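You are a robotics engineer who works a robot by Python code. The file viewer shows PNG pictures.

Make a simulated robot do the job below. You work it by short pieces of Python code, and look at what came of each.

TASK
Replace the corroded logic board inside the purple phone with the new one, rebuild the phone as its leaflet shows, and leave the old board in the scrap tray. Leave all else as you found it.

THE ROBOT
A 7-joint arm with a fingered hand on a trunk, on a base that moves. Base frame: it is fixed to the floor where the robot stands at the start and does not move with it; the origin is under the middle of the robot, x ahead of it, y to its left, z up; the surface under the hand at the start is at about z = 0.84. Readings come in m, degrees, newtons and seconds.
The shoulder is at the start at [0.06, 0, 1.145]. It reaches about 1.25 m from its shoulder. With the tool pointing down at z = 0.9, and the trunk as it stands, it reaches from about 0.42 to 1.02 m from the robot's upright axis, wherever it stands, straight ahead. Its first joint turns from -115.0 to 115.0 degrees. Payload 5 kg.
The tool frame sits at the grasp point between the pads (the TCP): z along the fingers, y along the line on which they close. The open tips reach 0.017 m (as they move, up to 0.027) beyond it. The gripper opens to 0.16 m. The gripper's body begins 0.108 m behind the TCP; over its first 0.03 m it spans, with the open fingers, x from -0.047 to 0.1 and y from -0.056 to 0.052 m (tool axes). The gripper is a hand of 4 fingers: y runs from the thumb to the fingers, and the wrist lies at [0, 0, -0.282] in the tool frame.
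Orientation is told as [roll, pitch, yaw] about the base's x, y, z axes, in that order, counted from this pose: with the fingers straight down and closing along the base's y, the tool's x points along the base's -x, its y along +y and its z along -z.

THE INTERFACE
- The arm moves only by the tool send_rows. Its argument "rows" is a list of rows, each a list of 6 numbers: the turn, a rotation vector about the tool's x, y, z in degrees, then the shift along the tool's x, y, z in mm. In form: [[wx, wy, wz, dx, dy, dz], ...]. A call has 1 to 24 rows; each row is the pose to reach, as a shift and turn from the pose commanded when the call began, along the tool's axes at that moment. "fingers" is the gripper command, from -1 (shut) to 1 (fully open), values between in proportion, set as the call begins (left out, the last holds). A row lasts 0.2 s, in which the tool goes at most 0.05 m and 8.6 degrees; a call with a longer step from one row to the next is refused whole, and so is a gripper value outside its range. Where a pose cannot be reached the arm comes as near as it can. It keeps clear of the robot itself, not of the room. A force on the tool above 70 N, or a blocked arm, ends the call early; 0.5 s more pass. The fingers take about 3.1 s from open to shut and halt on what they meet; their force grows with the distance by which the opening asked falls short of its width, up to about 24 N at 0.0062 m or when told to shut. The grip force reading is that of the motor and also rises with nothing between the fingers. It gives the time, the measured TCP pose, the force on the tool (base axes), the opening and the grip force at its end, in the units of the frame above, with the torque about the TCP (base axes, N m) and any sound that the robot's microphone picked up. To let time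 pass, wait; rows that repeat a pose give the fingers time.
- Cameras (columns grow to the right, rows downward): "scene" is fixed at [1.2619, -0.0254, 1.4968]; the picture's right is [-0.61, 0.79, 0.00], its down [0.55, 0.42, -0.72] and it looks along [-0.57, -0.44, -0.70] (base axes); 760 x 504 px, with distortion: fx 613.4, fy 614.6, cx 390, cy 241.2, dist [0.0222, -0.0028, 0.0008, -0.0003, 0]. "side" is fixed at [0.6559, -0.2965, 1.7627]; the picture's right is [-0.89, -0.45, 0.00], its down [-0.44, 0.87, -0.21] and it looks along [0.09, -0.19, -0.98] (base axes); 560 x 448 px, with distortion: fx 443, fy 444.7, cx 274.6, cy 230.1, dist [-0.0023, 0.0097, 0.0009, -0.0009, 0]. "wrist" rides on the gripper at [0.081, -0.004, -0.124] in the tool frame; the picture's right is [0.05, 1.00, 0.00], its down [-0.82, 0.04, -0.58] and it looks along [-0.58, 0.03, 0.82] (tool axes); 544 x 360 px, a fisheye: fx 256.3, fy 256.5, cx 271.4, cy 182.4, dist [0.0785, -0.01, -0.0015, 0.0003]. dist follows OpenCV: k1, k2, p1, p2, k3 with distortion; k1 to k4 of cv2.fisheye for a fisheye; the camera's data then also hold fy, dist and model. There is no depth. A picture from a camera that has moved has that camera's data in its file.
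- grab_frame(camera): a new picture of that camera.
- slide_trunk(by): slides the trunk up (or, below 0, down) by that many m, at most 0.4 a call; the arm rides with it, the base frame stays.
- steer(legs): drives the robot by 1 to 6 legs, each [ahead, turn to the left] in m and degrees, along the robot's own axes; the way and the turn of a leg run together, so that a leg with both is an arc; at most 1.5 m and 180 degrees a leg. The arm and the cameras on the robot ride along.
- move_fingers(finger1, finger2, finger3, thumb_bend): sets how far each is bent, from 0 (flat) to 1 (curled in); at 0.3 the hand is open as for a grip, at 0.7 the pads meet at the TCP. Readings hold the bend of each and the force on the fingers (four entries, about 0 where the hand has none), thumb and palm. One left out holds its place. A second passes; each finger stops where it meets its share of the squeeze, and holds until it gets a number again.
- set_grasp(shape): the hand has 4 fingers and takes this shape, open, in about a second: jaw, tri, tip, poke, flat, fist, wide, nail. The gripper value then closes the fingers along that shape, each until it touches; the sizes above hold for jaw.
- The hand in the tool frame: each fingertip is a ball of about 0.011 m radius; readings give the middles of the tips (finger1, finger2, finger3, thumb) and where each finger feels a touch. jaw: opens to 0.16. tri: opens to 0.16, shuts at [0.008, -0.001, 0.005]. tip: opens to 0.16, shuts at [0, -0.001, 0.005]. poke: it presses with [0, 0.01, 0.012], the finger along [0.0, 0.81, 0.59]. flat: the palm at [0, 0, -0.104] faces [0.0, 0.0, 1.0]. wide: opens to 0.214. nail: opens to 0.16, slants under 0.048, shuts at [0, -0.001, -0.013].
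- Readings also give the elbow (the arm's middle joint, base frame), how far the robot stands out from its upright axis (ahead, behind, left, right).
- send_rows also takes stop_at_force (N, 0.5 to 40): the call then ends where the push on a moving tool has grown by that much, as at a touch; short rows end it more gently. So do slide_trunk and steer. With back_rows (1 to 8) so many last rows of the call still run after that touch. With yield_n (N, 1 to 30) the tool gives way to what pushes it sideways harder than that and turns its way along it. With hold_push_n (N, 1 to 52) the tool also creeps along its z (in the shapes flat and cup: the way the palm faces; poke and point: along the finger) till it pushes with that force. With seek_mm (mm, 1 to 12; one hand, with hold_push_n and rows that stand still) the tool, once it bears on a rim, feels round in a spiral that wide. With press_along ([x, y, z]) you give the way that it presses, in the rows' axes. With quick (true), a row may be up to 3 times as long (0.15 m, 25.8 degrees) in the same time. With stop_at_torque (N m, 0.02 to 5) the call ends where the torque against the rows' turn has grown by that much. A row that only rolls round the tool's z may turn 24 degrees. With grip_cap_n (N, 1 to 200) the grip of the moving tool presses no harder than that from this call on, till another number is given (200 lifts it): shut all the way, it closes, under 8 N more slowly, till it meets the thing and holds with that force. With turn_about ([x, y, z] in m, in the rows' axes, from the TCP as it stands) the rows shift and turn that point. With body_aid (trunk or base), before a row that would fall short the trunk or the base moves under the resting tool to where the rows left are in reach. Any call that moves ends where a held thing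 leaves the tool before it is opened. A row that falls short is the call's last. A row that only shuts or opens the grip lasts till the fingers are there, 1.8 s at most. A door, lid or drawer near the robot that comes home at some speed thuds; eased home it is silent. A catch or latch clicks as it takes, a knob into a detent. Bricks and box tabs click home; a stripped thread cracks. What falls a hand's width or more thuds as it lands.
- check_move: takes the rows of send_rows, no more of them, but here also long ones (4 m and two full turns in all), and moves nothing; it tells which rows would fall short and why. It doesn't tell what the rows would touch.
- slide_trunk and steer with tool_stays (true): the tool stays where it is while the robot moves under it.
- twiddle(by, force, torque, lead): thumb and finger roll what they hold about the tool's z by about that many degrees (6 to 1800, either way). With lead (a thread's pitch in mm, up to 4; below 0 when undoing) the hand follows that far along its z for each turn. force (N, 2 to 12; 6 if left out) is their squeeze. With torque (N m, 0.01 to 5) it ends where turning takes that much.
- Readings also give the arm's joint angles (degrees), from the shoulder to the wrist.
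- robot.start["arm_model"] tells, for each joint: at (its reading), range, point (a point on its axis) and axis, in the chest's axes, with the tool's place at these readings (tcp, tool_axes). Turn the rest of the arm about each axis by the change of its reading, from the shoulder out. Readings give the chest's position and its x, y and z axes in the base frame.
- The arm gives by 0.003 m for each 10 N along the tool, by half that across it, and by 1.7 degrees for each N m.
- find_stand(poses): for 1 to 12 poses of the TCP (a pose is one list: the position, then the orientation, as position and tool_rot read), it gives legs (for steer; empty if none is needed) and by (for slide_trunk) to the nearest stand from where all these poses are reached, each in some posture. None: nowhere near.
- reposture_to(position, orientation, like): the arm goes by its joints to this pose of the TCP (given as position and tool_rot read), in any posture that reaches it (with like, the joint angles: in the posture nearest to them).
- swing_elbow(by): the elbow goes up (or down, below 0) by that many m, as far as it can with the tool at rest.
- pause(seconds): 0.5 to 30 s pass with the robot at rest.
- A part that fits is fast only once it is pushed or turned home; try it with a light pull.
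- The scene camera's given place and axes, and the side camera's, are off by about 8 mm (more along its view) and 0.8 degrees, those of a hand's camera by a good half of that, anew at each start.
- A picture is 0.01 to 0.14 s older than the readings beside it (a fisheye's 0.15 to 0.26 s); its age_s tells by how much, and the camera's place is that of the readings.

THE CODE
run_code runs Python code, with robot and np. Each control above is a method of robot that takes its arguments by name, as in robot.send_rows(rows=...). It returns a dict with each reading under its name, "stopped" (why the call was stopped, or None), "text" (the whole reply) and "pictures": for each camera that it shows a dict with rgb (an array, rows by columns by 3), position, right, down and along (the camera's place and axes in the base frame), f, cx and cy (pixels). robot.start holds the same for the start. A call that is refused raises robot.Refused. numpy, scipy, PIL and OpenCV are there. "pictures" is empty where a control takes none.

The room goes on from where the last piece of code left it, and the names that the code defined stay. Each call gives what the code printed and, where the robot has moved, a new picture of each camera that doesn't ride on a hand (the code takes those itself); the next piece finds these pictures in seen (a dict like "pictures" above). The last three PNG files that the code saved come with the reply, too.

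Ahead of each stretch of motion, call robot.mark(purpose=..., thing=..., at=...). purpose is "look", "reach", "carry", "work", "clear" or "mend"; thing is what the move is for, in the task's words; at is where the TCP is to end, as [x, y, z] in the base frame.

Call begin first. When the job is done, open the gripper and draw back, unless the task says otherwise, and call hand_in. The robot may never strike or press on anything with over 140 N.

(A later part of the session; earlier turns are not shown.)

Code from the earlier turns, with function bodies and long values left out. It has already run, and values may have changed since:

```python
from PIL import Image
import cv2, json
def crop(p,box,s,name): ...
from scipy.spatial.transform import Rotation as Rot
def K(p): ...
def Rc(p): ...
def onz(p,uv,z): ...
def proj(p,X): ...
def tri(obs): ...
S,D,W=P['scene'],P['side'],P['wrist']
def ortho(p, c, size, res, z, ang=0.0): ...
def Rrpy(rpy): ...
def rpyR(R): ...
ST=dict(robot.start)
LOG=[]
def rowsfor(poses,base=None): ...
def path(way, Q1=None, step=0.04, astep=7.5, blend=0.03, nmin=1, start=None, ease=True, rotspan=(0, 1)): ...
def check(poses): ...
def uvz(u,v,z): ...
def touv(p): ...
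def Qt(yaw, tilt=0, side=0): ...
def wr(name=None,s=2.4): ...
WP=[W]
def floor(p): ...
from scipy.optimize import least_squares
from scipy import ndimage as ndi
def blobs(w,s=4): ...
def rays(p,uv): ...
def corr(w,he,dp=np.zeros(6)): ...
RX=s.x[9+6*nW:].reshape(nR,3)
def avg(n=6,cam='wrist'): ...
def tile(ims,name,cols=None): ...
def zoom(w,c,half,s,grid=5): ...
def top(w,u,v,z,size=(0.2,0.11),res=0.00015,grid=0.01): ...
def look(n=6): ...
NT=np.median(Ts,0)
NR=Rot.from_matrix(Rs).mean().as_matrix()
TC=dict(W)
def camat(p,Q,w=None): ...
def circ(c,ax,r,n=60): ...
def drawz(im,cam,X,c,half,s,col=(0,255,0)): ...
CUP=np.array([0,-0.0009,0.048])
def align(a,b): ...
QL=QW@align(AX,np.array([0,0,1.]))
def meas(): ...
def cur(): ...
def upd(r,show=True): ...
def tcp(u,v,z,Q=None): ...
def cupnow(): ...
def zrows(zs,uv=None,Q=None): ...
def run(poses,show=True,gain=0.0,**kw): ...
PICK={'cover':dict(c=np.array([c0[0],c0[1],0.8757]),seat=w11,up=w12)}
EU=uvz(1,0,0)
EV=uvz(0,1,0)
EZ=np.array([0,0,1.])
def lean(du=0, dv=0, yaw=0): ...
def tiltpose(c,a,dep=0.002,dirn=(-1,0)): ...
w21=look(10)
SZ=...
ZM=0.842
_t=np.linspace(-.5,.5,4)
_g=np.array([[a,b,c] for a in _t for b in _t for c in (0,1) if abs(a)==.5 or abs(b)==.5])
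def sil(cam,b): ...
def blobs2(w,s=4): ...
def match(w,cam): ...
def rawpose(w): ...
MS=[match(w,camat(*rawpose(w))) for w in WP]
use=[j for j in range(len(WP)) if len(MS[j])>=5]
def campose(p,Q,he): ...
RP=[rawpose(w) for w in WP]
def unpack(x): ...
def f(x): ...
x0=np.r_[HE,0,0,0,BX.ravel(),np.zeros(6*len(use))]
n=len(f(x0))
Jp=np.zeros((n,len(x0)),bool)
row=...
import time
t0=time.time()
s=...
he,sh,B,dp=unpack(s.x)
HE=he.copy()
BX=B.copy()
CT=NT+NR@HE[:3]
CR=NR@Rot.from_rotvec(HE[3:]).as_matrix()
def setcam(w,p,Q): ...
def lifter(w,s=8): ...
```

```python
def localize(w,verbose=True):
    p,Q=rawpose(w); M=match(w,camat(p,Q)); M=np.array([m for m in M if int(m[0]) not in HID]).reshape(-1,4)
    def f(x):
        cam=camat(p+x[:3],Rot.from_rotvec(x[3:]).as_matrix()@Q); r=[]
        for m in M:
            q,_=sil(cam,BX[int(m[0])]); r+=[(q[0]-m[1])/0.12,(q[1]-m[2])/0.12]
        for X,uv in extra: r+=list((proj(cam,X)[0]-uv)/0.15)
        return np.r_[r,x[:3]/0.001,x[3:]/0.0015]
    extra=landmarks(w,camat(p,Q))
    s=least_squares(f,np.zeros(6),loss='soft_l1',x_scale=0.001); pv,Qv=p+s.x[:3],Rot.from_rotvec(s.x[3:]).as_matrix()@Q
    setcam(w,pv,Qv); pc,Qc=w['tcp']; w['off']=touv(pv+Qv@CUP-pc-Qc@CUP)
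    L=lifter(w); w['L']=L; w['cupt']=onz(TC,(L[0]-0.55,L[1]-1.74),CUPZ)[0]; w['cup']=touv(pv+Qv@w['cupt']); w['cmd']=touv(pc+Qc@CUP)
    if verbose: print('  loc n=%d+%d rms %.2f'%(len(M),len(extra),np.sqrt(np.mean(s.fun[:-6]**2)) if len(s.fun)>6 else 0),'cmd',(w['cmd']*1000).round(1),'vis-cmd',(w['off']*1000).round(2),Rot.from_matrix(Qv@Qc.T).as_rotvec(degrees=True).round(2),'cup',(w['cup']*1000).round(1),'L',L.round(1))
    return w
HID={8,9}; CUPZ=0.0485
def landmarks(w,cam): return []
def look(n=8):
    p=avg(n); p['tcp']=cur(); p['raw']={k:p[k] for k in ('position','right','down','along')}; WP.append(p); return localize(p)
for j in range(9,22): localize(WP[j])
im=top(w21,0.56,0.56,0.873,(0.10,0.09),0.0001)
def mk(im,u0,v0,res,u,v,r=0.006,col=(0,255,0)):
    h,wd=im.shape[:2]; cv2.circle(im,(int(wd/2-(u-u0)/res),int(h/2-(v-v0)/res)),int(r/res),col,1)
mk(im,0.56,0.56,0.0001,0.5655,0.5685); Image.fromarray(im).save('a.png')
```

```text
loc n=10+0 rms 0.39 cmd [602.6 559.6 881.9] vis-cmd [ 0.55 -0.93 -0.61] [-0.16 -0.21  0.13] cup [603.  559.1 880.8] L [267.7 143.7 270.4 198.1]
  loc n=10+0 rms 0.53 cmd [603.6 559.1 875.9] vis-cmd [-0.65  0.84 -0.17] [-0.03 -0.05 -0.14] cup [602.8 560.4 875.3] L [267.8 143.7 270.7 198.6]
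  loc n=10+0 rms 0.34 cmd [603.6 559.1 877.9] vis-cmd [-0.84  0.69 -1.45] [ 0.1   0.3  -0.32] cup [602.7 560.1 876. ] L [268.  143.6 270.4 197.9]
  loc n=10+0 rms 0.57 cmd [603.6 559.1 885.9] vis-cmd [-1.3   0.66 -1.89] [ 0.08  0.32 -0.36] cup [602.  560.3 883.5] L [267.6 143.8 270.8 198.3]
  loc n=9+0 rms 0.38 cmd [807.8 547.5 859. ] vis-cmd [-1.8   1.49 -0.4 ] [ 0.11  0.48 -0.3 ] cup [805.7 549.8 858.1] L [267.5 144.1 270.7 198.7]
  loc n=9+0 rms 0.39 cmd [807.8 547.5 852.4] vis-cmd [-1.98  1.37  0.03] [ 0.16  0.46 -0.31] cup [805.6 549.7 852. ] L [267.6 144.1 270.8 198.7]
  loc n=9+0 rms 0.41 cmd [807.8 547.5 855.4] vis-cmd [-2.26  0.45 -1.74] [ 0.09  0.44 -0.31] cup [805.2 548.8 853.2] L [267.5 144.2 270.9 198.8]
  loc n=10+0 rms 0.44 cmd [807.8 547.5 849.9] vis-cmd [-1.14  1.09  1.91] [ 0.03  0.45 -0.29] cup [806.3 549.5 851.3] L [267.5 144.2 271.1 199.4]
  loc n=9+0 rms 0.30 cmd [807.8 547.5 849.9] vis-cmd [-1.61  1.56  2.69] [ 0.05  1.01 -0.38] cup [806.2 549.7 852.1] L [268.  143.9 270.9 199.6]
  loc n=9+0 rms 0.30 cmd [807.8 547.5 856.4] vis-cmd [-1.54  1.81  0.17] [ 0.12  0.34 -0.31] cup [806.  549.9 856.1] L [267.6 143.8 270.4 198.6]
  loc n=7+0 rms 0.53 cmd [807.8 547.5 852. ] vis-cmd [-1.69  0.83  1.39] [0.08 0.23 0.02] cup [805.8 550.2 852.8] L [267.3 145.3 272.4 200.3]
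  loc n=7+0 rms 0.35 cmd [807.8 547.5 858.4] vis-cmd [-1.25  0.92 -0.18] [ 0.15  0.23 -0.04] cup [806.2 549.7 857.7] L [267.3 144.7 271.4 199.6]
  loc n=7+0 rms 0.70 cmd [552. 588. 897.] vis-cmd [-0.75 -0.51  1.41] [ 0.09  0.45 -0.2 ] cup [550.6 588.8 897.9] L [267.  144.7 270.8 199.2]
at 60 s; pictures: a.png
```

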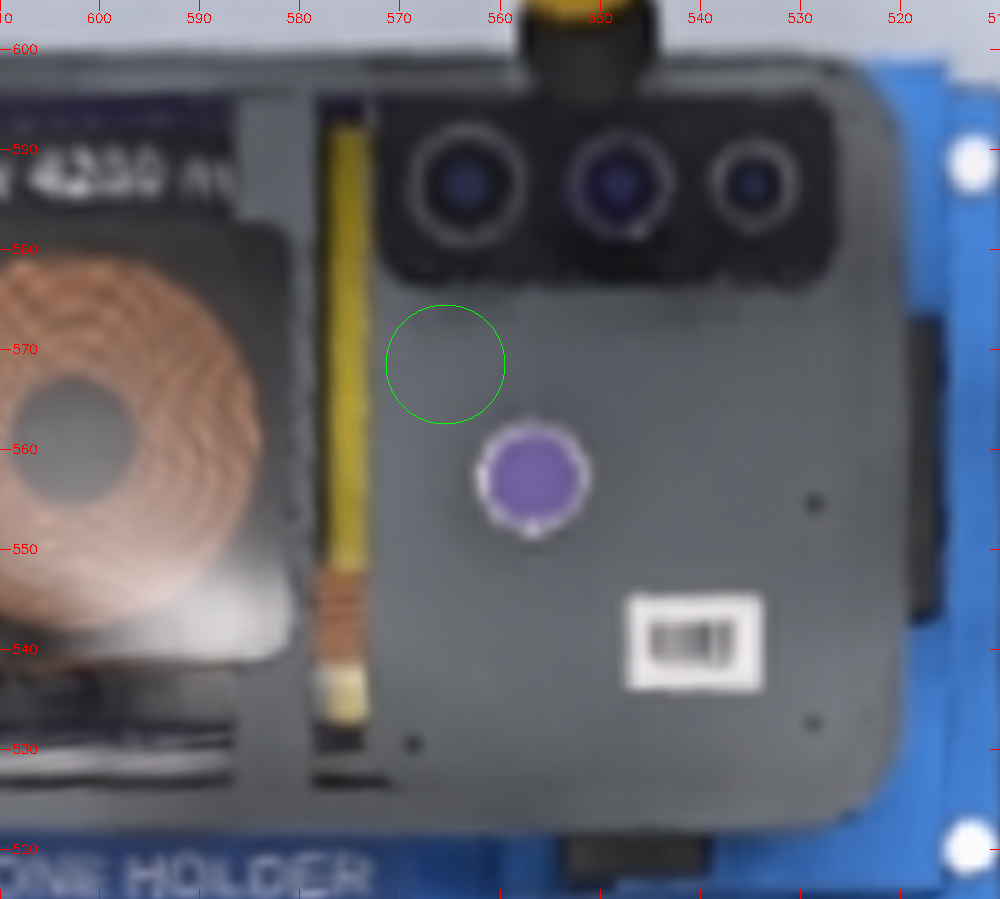

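```python
wa=look(); upd(robot.pause(seconds=0.5)); wb=look(); print(ST['finger forces'],ST['touch'])
```

```text
loc n=7+0 rms 0.71 cmd [552. 588. 897.] vis-cmd [-0.74 -0.5   1.41] [ 0.09  0.45 -0.21] cup [550.6 588.8 897.9] L [267.  144.7 270.8 199.2]
t 60.9 cup [550.2 586.7 898.6] rot [1.9, -1.3, -78.8] Fuv [ 0.  -0.1  0.1] T [-0.02, -0.03, -0.03] w 0.0103 stop None
   >> mean force: [-0.21, 0.01, 0.14]
  loc n=8+0 rms 0.62 cmd [552. 588. 897.] vis-cmd [-1.2  -0.96  1.3 ] [ 0.16  0.43 -0.22] cup [550.2 588.4 897.8] L [267.  144.7 270.8 199.2]
[0.0, 8.9, 0.0, 0.1, 9.0, 0.0] [None, [-0.0021, 0.0067, 0.0047], None, [-0.0011, -0.0067, 0.0042]]
at 61 s; pictures: scene, side
```

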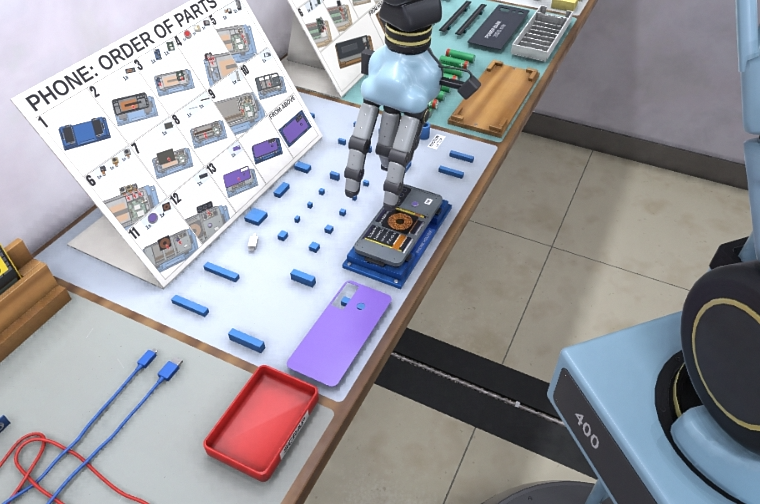

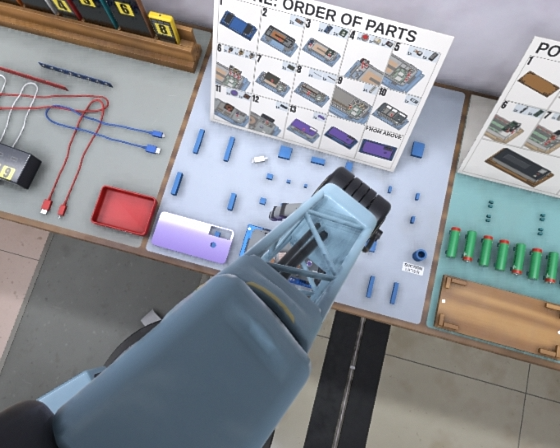

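```python
OFF=wb['cup']-wb['cmd']; print(OFF)
def cmdfor(u,v,z): return np.array([u,v,z])-OFF
def touch(zc,F=3.5,above=0.003,below=0.004):
    zs=np.arange(zc+above-0.001,zc-below-1e-6,-0.001); return run(zrows(zs),stop_at_force=F)
g=cmdfor(0.5655,0.5685,0.873)
robot.mark(purpose='reach',thing='inner frame of the phone',at=list(tcp(*g)))
run(path([tcp(g[0],g[1],0.887),tcp(g[0],g[1],g[2]+0.004)],QL,step=0.012,blend=0.01))
w=look()
touch(g[2],above=0.004); wf=look(); cf=cupnow()
im=top(wf,0.56,0.56,0.873,(0.10,0.09),0.0001); mk(im,0.56,0.56,0.0001,*wf['cup'][:2]); Image.fromarray(im).save('a.png')
```

```text
[-0.0018  0.0004  0.0008]
t 62.7 cup [565.5 568.8 877.6] rot [1.9, -1.3, -78.8] Fuv [0.1 0.  0.7] T [-0.01, 0.02, 0.02] w 0.0103 stop None
   meas-cmd [-1.4  0.9  1.4]
  loc n=8+0 rms 0.58 cmd [567.3 568.1 876.2] vis-cmd [-1.24 -0.62  1.06] [ 0.23  0.37 -0.26] cup [567.3 568.8 876.8] L [269.4 144.8 270.8 199.2]
t 64.1 cup [565.2 569.1 876. ] rot [1.9, -1.3, -78.8] Fuv [0.1 0.2 0.4] T [0.04, 0.01, -0.02] w 0.0109 stop stopped in row 4: the force on the tool changed by as much as was asked; the commanded pose now lies on the row's line, as far along as the tool got
   >> stopped in row 4: the force on the tool changed by as much as was asked; the commanded pose now lies on the row's line, as far along as the tool got
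  loc n=8+0 rms 0.58 cmd [567.3 568.1 876. ] vis-cmd [-1.88  0.23  0.27] [ 0.2   0.47 -0.32] cup [567.3 570.6 875.9] L [270.2 145.9 271.1 200.2]
at 64 s; pictures: scene, side, a.png
```

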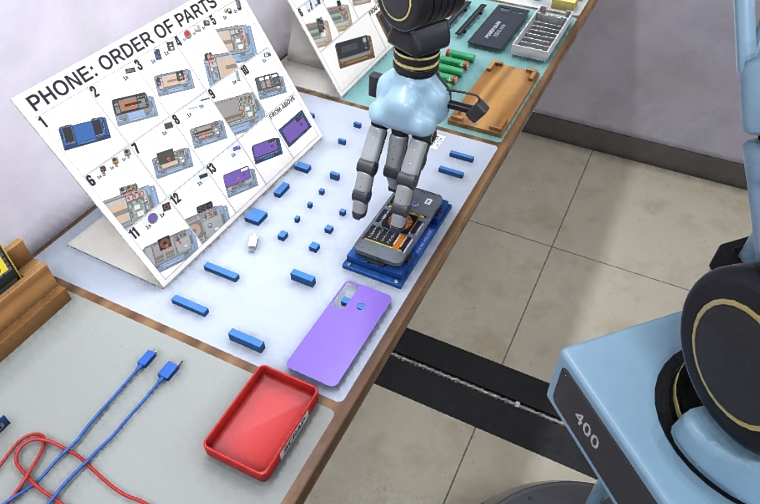

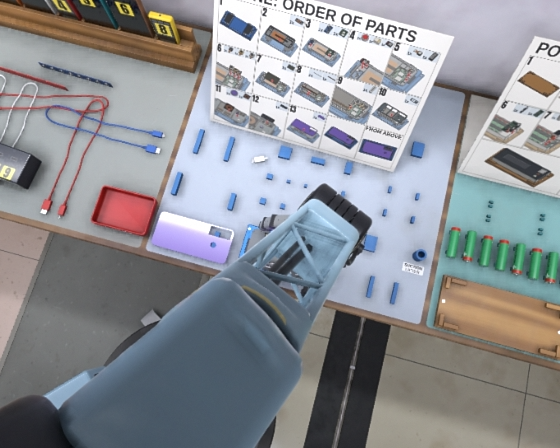

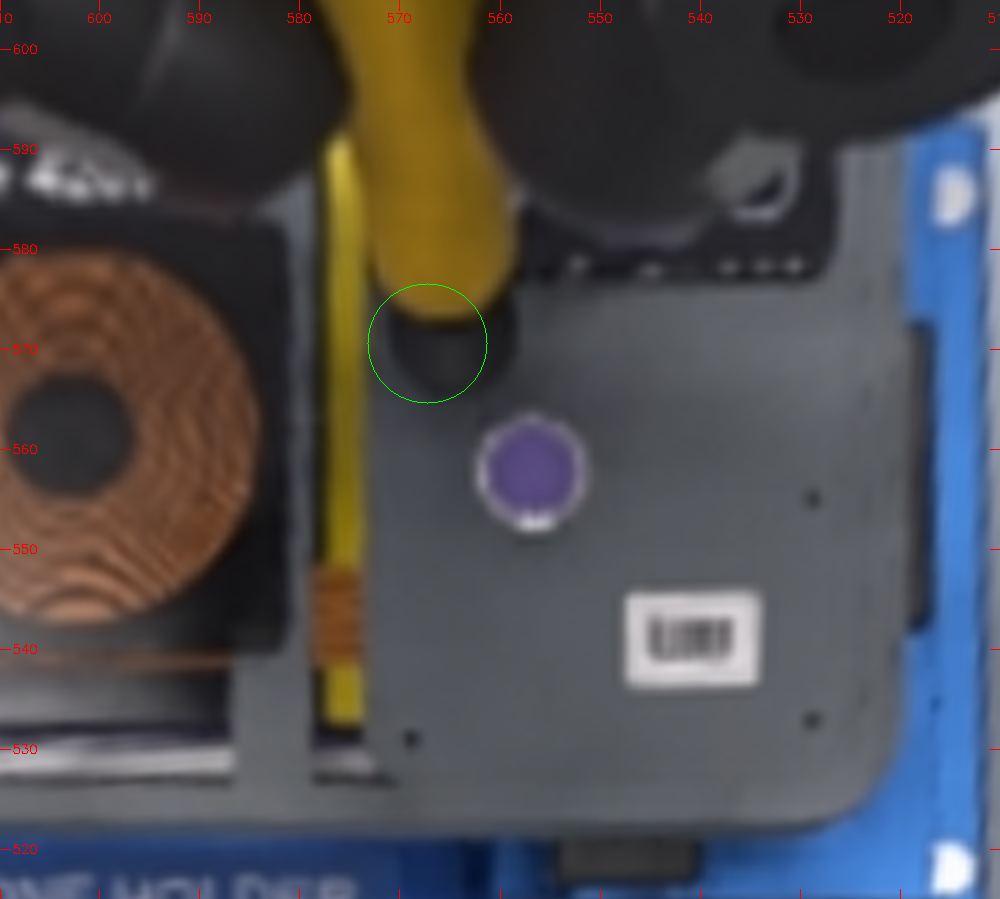

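```python
print(ST['finger forces'],ST['touch'],ST['bend'])
robot.mark(purpose='mend',thing='inner frame of the phone',at=list(tcp(cf[0],cf[1],cf[2]+0.0015)))
run(zrows([cf[2]+0.0015]*3)); print(ST['finger forces'],ST['touch'],ST['bend'])
def lifter(w,s=8):
    x0,y0=250,128; im=cv2.resize(w['rgb'][y0:215,x0:292],None,fx=s,fy=s,interpolation=cv2.INTER_CUBIC).astype(float)
    yl=np.minimum(im[...,0],im[...,1]*1.3)-im[...,2]; ref=np.median(yl[(155-y0)*s:(185-y0)*s,(265-x0)*s:(272-x0)*s])
    m=(yl>0.5*ref)&(im[...,1]>0.58*im[...,0]); m=ndi.binary_opening(m,iterations=3*s); lab,n=ndi.label(m); m=lab==lab[(170-y0)*s,(270-x0)*s]
    yy,xx=np.nonzero(m); X=(xx+.5)/s-.5+x0; Y=(yy+.5)/s-.5+y0; c=np.abs(X-268.5)<5; lo,hi=np.percentile(Y[c],0.5),np.percentile(Y[c],99.5)
    # left edge only at the low end (robust to yellow things on the right), plus half the width
    xl=np.mean([X[np.abs(Y-y)<0.1].min() for y in lo+np.arange(6,11)]); xr=np.mean([X[np.abs(Y-y)<0.1].max() for y in lo+np.arange(6,11)])
    xc=(xl+xr)/2 if abs(xr-xl-17.6)<1.0 else (xl+8.8 if abs(xl+8.8-LPREV[0])<abs(xr-8.8-LPREV[0]) else xr-8.8)
    b=(Y<hi-3)&(Y>hi-9)
    return np.array([xc,lo,X[b].mean(),hi,xr-xl])
LPREV=[267.3]
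w=look()
for j in (8,12,21,23,24,25,26): print(j,lifter(WP[j]).round(2))
tile([zoom(WP[j],(268,160),45,5) for j in (24,25,26)],'a.png',3)
```

```text
[0.1, 17.5, 0.0, 0.0, 17.5, 0.0] [None, [-0.0021, 0.0063, 0.0053], None, [-0.0026, -0.0063, 0.0042]] [0.27, 0.69, 0.27, 0.68]
t 64.8 cup [565.9 567.2 877.1] rot [1.9, -1.3, -78.8] Fuv [-0.6 -0.7  0.5] T [-0.01, 0.01, -0.03] w 0.0109 stop None
   >> mean force: [-0.37, 0.13, -0.18]
   meas-cmd [-1.1 -0.7 -0.4]
[0.1, 9.8, 0.1, 0.1, 9.8, 0.1] [None, [-0.0018, 0.0063, 0.0049], None, [-0.0028, -0.0059, 0.0041]] [0.28, 0.68, 0.28, 0.68]
  loc n=8+0 rms 0.71 cmd [567.3 568.1 877.5] vis-cmd [-2.03  0.04 -0.23] [ 0.16  0.35 -0.21] cup [565.3 570.2 876.8] L [267.8 145.6 270.5 199.7  22. ]
8 [267.95 143.44 270.57 197.69  16.93]
12 [266.69 143.81 270.77 198.31  15.48]
21 [267.74 144.69 270.8  199.19  16.5 ]
23 [267.69 144.69 270.8  199.19  16.55]
24 [266.94 144.81 270.79 199.19  22.15]
25 [267.59 145.94 271.05 200.31  22.67]
26 [267.84 145.56 270.5  199.69  22.05]
at 65 s; pictures: scene, side, a.png
```

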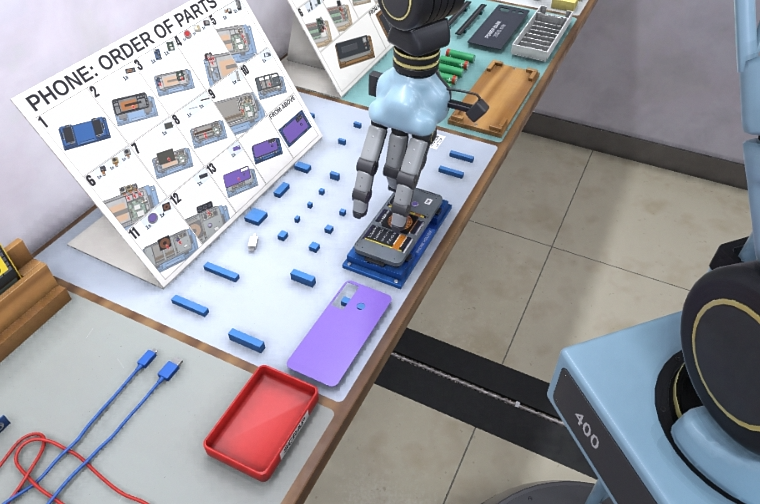

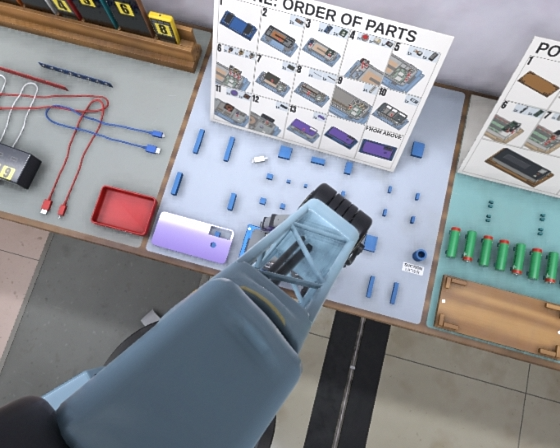

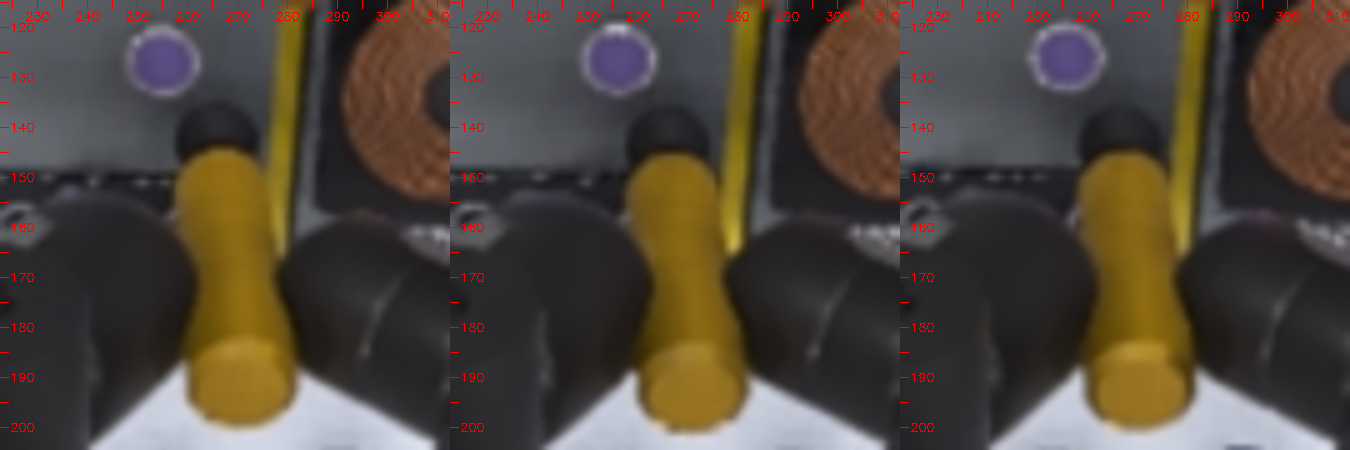

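```python
def lifter(w,s=8):
    x0,y0=248,126; im=cv2.resize(w['rgb'][y0:218,x0:294],None,fx=s,fy=s,interpolation=cv2.INTER_CUBIC).astype(float)
    yl=im[...,0]-im[...,2]; box=(slice((155-y0)*s,(185-y0)*s),slice((265-x0)*s,(272-x0)*s)); ref=np.median(yl[box]); gr=np.median((im[...,1]/im[...,0])[box])
    m=(yl>0.45*ref)&(np.abs(im[...,1]/np.maximum(im[...,0],1)-gr)<0.095)|((yl>0.45*ref)&(np.abs(np.arange(im.shape[1])[None]/s+x0-268.5)<6))
    k=cv2.getStructuringElement(cv2.MORPH_ELLIPSE,(7*s+1,7*s+1)); m=cv2.morphologyEx(m.astype(np.uint8),cv2.MORPH_OPEN,k)>0; lab,n=ndi.label(m); m=lab==lab[(170-y0)*s,(270-x0)*s]
    yy,xx=np.nonzero(m); X=(xx+.5)/s-.5+x0; Y=(yy+.5)/s-.5+y0; lo,hi=np.percentile(Y,0.3),np.percentile(Y,99.7)
    a=(Y>lo+0.5)&(Y<lo+5); b=(Y<hi-1)&(Y>hi-7)
    return np.array([X[a].mean(),lo,X[b].mean(),hi])
for j in (8,12,21,23,24,25,26): print(j,lifter(WP[j]).round(2))
localize(w); OFF=w['cup']-w['cmd']
g=cmdfor(0.566,0.567,0.873); print(g)
robot.mark(purpose='reach',thing='inner frame of the phone',at=list(tcp(*g)))
ps=[(tcp(g[0],g[1],0.8775),QL)]+zrows(np.arange(0.8765,0.868,-0.001),g[:2])
run(ps[:1],grip_cap_n=10); run(ps[1:],stop_at_force=3.5); print(ST['finger forces'],ST['touch'],ST['bend'])
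wf=look(); cf=cupnow()
im=top(wf,0.56,0.56,0.873,(0.10,0.09),0.0001); mk(im,0.56,0.56,0.0001,*wf['cup'][:2]); Image.fromarray(im).save('a.png')
```

```text
code44:4: RuntimeWarning: divide by zero encountered in divide
  yl=im[...,0]-im[...,2]; box=(slice((155-y0)*s,(185-y0)*s),slice((265-x0)*s,(272-x0)*s)); ref=np.median(yl[box]); gr=np.median((im[...,1]/im[...,0])[box])
8 [267.65 143.31 270.34 197.81]
12 [267.43 143.69 270.53 198.31]
21 [266.84 144.56 270.62 199.31]
23 [266.85 144.56 270.63 199.31]
24 [267.17 144.69 270.65 199.26]
25 [267.39 145.81 270.86 200.31]
26 [267.82 145.44 270.41 199.69]
  loc n=8+0 rms 0.71 cmd [567.3 568.1 877.5] vis-cmd [-2.03  0.04 -0.23] [ 0.16  0.35 -0.21] cup [565.3 570.1 876.8] L [267.8 145.4 270.4 199.7]
[0.568  0.565  0.8737]
t 65.5 cup [565.2 564.9 876.7] rot [1.9, -1.4, -78.8] Fuv [-0.6  0.4  0. ] T [-0.04, 0.04, 0.0] w 0.0094 stop None
   meas-cmd [-2.4 -0.  -0.8]
t 67.2 cup [566.2 564.7 874.6] rot [1.9, -1.3, -78.8] Fuv [ 0.3 -0.9  0.5] T [0.01, -0.01, 0.01] w 0.0095 stop stopped in row 6: the force on the tool changed by as much as was asked; the commanded pose now lies on the row's line, as far along as the tool got
   >> stopped in row 6: the force on the tool changed by as much as was asked; the commanded pose now lies on the row's line, as far along as the tool got
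[0.1, 6.0, 0.0, 0.0, 5.9, 0.0] [None, [-0.0021, 0.0075, 0.0046], None, [-0.0024, -0.0069, 0.0037]] [0.25, 0.68, 0.25, 0.68]
  loc n=9+0 rms 0.66 cmd [568.  565.  874.6] vis-cmd [-1.69 -0.07 -0.38] [ 0.14  0.39 -0.27] cup [566.8 567.3 873.8] L [268.3 145.9 270.  200.3]
at 67 s; pictures: scene, side, a.png
```

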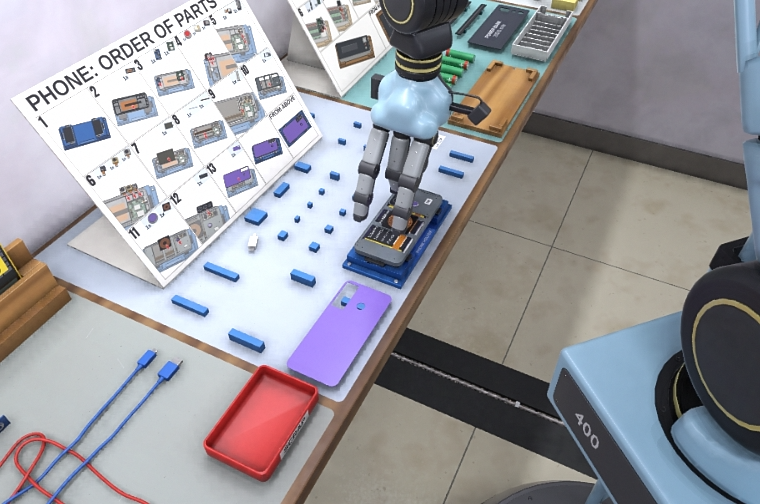

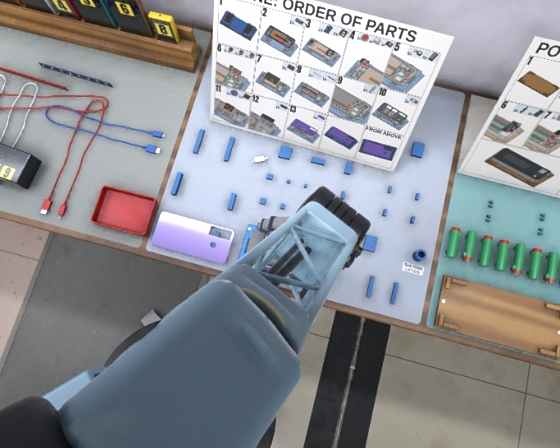

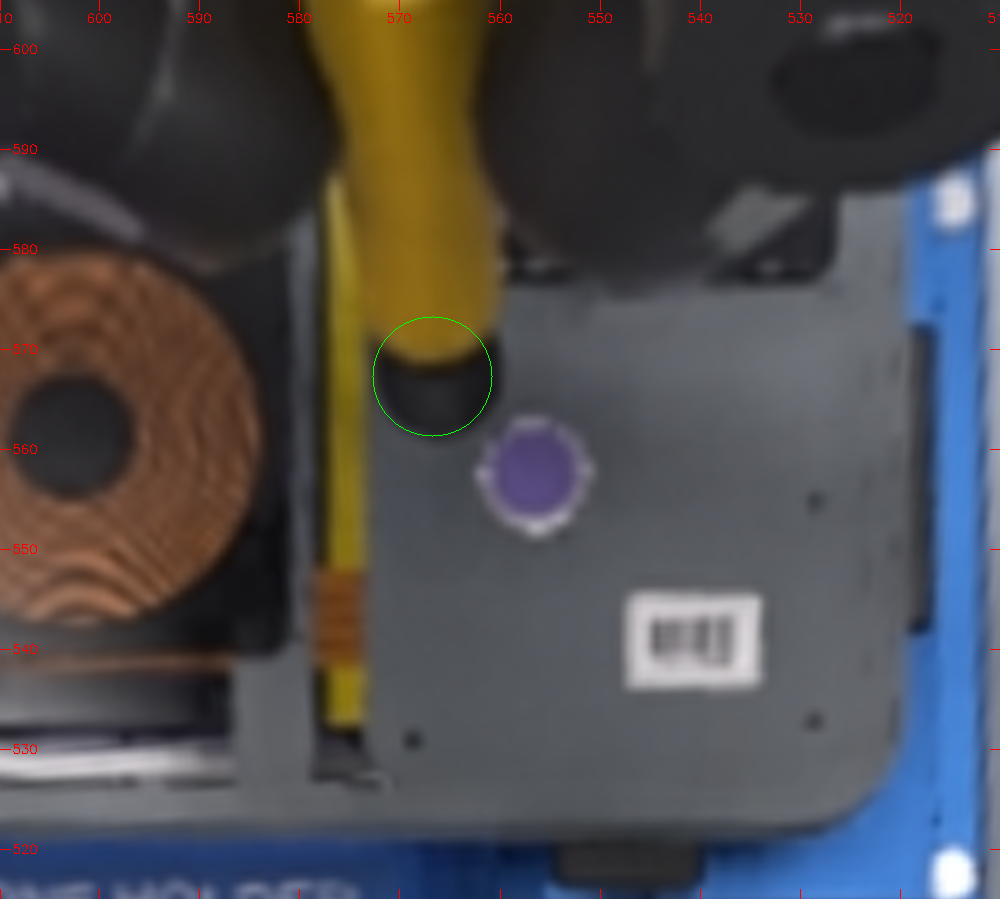

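```python
robot.mark(purpose='work',thing='inner frame of the phone',at=list(tcp(cf[0],cf[1],cf[2]+0.0015)))
run(zrows([cf[2]+0.0015]*3)); print(ST['finger forces'],ST['touch'],ST['bend'])
w=look()
```

```text
t 68.0 cup [565.9 563.3 875.3] rot [2.1, -1.2, -78.8] Fuv [ 0.8 -0.3 -1.6] T [-0.01, -0.03, -0.06] w 0.0096 stop None
   >> mean force: [0.19, 0.36, -1.69]
   meas-cmd [-1.9 -1.4 -0.8]
[0.0, 3.6, 0.0, 0.0, 3.5, 0.0] [None, [-0.0023, 0.0072, 0.006], None, [-0.0024, -0.0057, 0.0051]] [0.22, 0.68, 0.22, 0.68]
  loc n=8+0 rms 0.50 cmd [568.  565.  876.1] vis-cmd [-2.49  0.33 -1.31] [ 0.2  0.3 -0.2] cup [566.1 567.3 874.4] L [268.6 145.4 269.6 200.1]
at 68 s; pictures: scene, side
```

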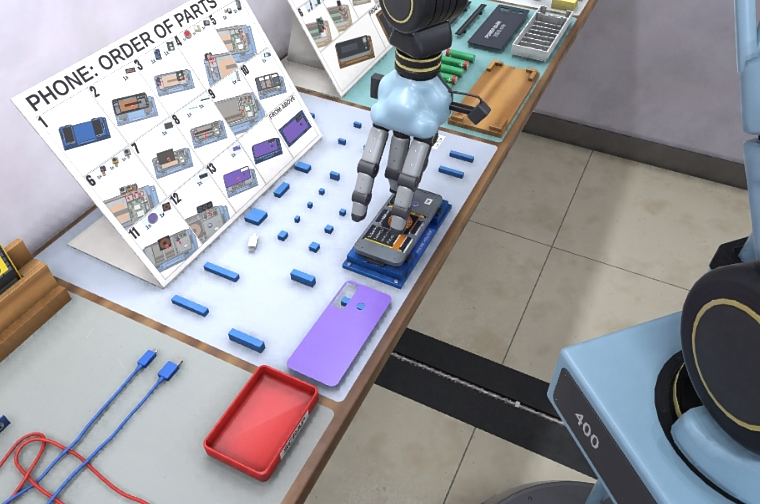

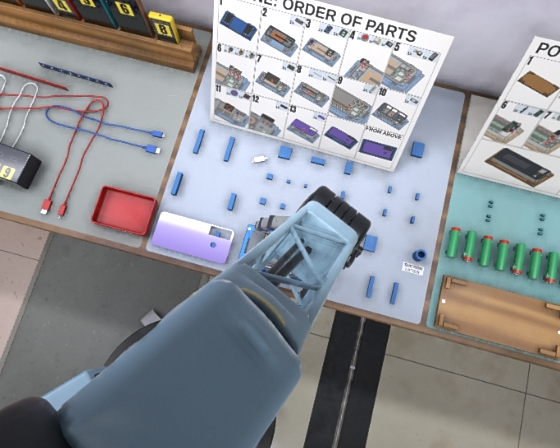

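```python
print([l['finger_force'] for l in LOG[-5:]])
robot.mark(purpose='mend',thing='suction lifter',at=list(tcp(cf[0],cf[1]+0.0025,cf[2])))
run(zrows([cf[2]]*1))
run([(tcp(cf[0],cf[1],cf[2]),QL)]*2+[(tcp(cf[0],cf[1]+0.0025,cf[2]),QL)]*3,fingers=-0.76)
w=look(); print(ST['fingertips'],ST['bend'])
tile([zoom(WP[6],(268,165),45,7),zoom(w,(268,165),45,7)],'a.png')
```

```text
[20.7, 11.0, 5.3, 6.5, 5.0]
t 68.4 cup [565.8 563.4 875. ] rot [2.0, -1.3, -78.8] Fuv [ 0.2  0.5 -1.1] T [0.0, -0.02, -0.03] w 0.0094 stop None
   meas-cmd [-1.9 -1.3  0.4]
t 70.3 cup [565.5 568.9 873.8] rot [2.0, -1.3, -78.8] Fuv [-0.1  0.8  0.1] T [0.01, -0.02, 0.03] w 0.0178 stop None
   >> mean force: [-0.44, -0.09, 0.21]
   meas-cmd [-2.2  1.6 -0.8]
  loc n=10+0 rms 1.71 cmd [568.  567.5 874.6] vis-cmd [-1.74  0.6  -0.53] [ 0.2   0.39 -0.27] cup [566.7 567.3 873.6] L [268.5 142.2 270.4 196.3]
[[0.0305, 0.1244, -0.014], [-0.0001, 0.0201, 0.0066], [-0.03, 0.1261, -0.0149], [0.0002, -0.0221, 0.0047]] [0.01, 0.65, 0.01, 0.66]
at 70 s; pictures: scene, side, a.png
```

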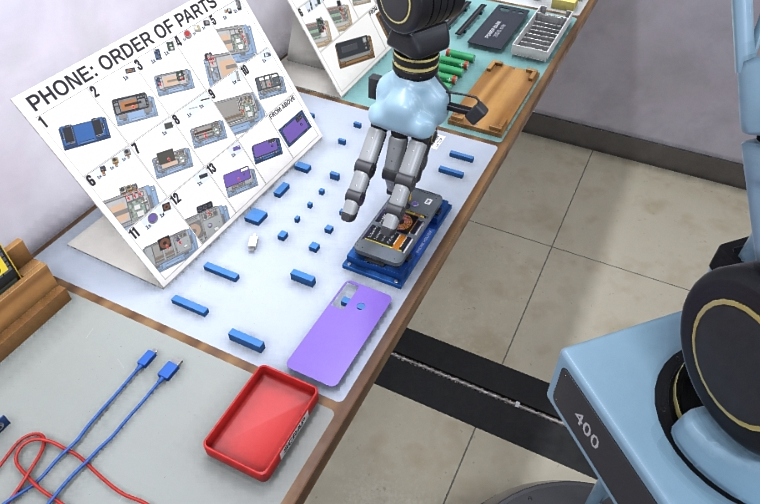

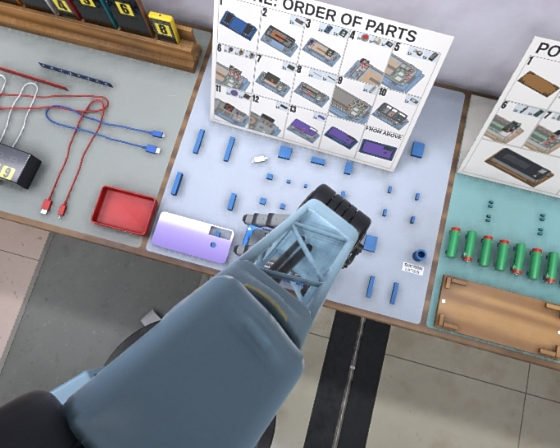

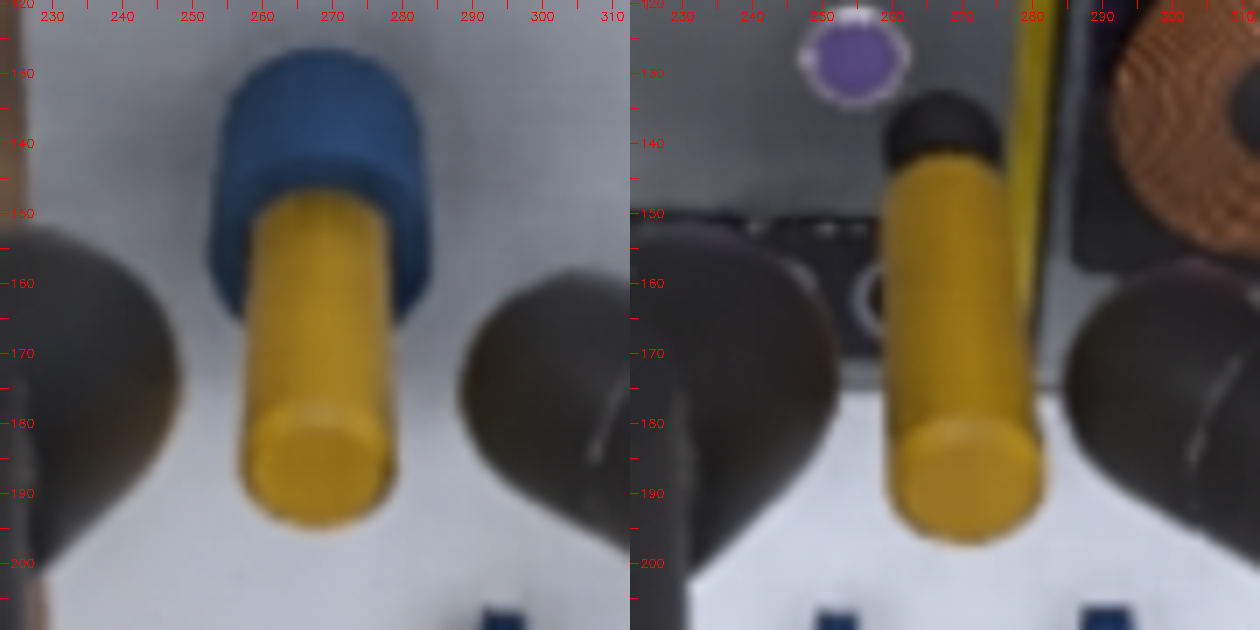

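```python
run([cur()]*4,fingers=-1,grip_cap_n=16); print(ST['finger_force'],ST['finger forces'],ST['touch'],ST['bend'])
wfs=look(); cf=cupnow()
robot.mark(purpose='work',thing='inner frame of the phone',at=list(tcp(cf[0],cf[1],cf[2]+0.005)))
run(zrows(cf[2]+np.array([0.001,0.002,0.003,0.004,0.004,0.004]))); print(ST['finger_force'],ST['finger forces'],ST['touch'],ST['bend'])
w=look(); tile([crop(wfs,(150,50,450,210),4,'a.png'),crop(w,(150,50,450,210),4,'a.png')],'a.png',1)
```

```text
t 72.2 cup [565.7 569.3 873.3] rot [2.0, -1.3, -78.8] Fuv [ 1.1  0.9 -0.3] T [0.0, 0.03, 0.03] w 0.0082 stop None
   >> mean force: [0.53, 0.16, 0.1]
   meas-cmd [-2.   2.  -1.3]
16.1 [0.0, 13.8, 0.0, 0.1, 13.4, 0.0] [None, [0.0018, 0.0073, 0.0061], None, [0.0008, -0.0066, 0.0035]] [0.19, 0.68, 0.24, 0.68]
  loc n=9+0 rms 0.55 cmd [568.  567.5 874.6] vis-cmd [-1.8   1.22 -1.59] [ 0.16  0.32 -0.24] cup [566.6 567.8 872.5] L [268.5 142.  270.4 196.4]
t 73.6 cup [566.3 566.5 878.3] rot [2.1, -1.4, -78.8] Fuv [ 1.7  0.5 -0.8] T [0.02, -0.03, -0.01] w 0.0081 stop None
   >> mean force: [0.11, -0.35, -0.41]
   >> heard: pop
   meas-cmd [-1.8 -1.  -0. ]
15.7 [0.0, 14.2, 0.0, 0.1, 13.4, 0.0] [None, [0.0021, 0.007, 0.0058], None, [0.0018, -0.0064, 0.0033]] [0.27, 0.68, 0.28, 0.68]
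  loc n=9+0 rms 0.61 cmd [568.  567.5 878.6] vis-cmd [-1.58  0.56  0.07] [ 0.18  0.41 -0.25] cup [566.7 567.4 878.2] L [268.3 142.3 270.9 196.6]
at 74 s; pictures: scene, side, a.png
```

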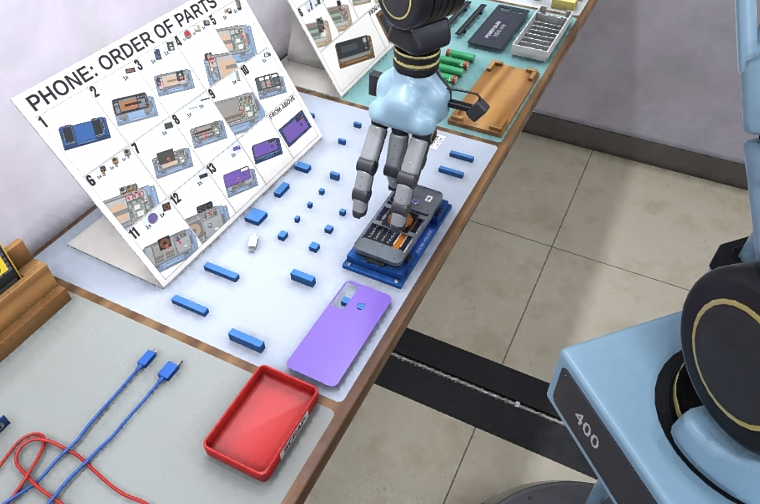

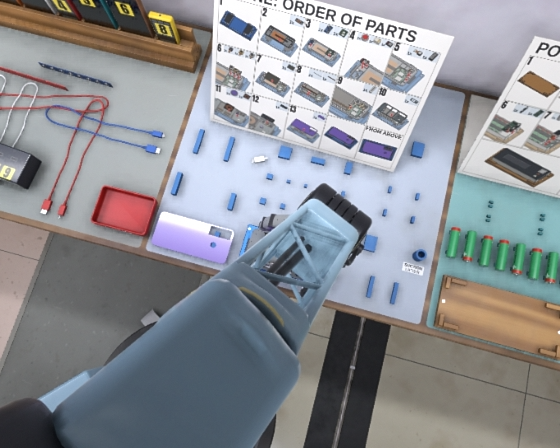

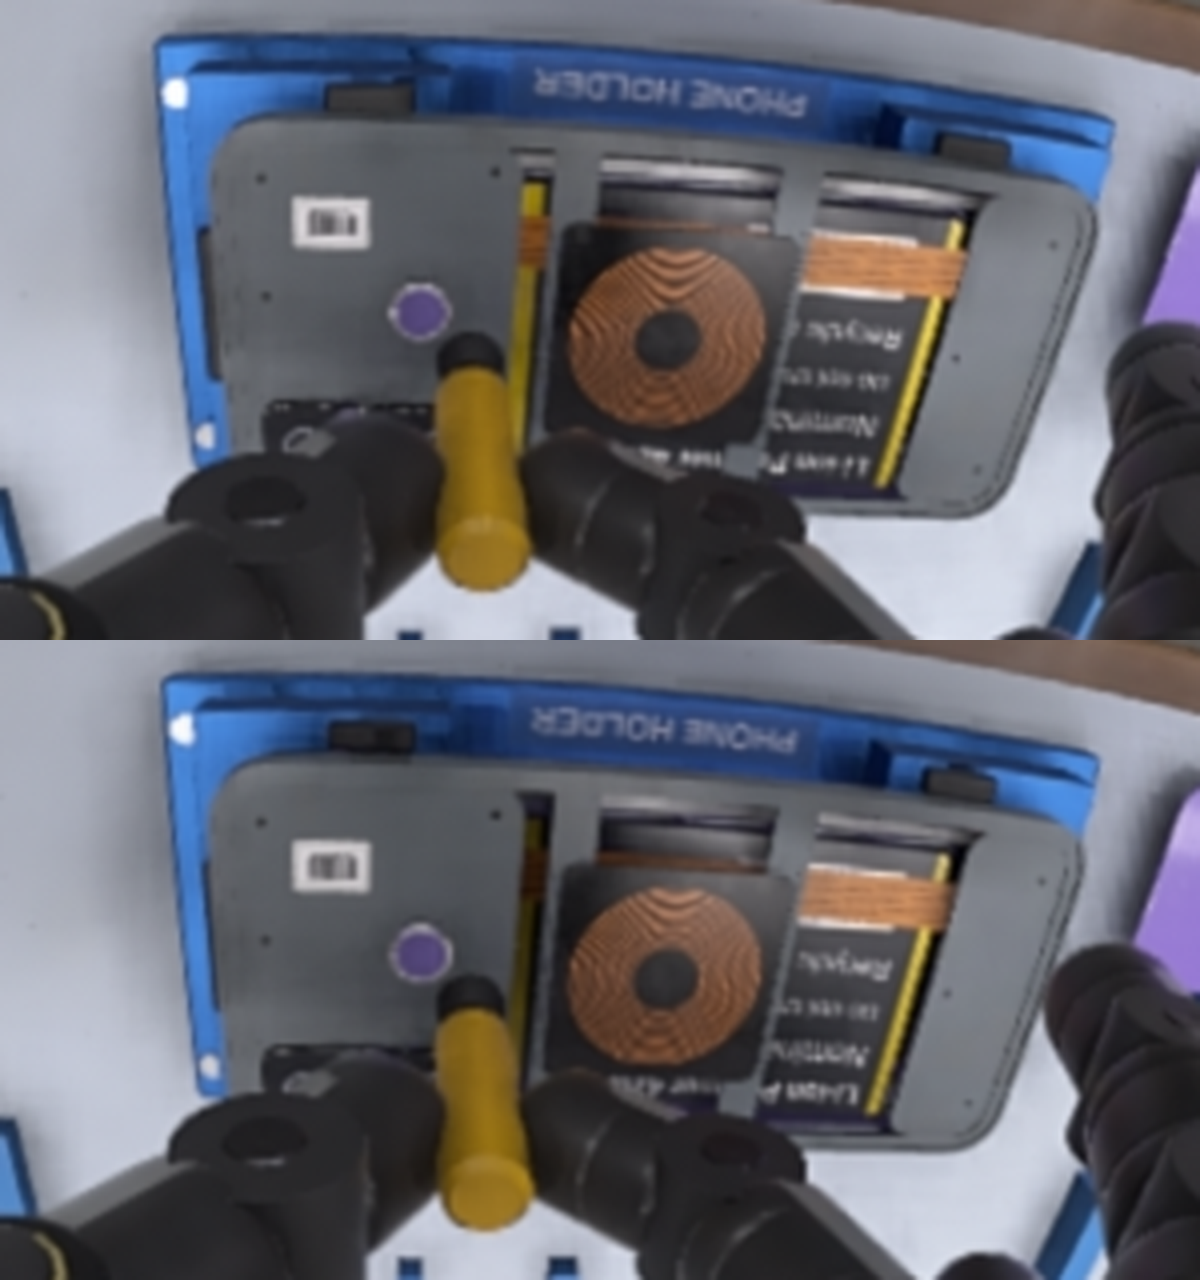

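```python
PICK['frame']=dict(c=cf.copy(),seat=wfs,up=w)
robot.mark(purpose='carry',thing='inner frame of the phone',at=list(tcp(cf[0],cf[1],cf[2]+0.012)))
run(zrows(cf[2]+np.array([0.0055,0.0075,0.010,0.012,0.012])),stop_at_force=5); print(ST['finger_force'],ST['finger forces'],ST['touch'],ST['bend'])
w=look(); crop(w,(150,50,450,210),4,'a.png'); crop(avg(4,'scene'),(330,150,470,300),7,'b.png')
```

```text
t 74.8 cup [566.2 568.  887.4] rot [2.1, -1.4, -78.8] Fuv [ 0.9  0.4 -0.8] T [-0.02, -0.07, 0.0] w 0.0081 stop None
   meas-cmd [-1.6  0.6  0.8]
16.1 [0.0, 14.6, 0.1, 0.1, 13.1, 0.0] [None, [0.0023, 0.007, 0.0061], None, [0.0021, -0.0057, 0.0037]] [0.27, 0.68, 0.28, 0.68]
  loc n=8+0 rms 1.26 cmd [568.  567.5 886.6] vis-cmd [-0.78  0.8  -1.02] [ 0.17  0.46 -0.3 ] cup [567.4 567.5 885.1] L [268.2 142.2 271.1 196.3]
at 75 s; pictures: scene, side, a.png, b.png
```

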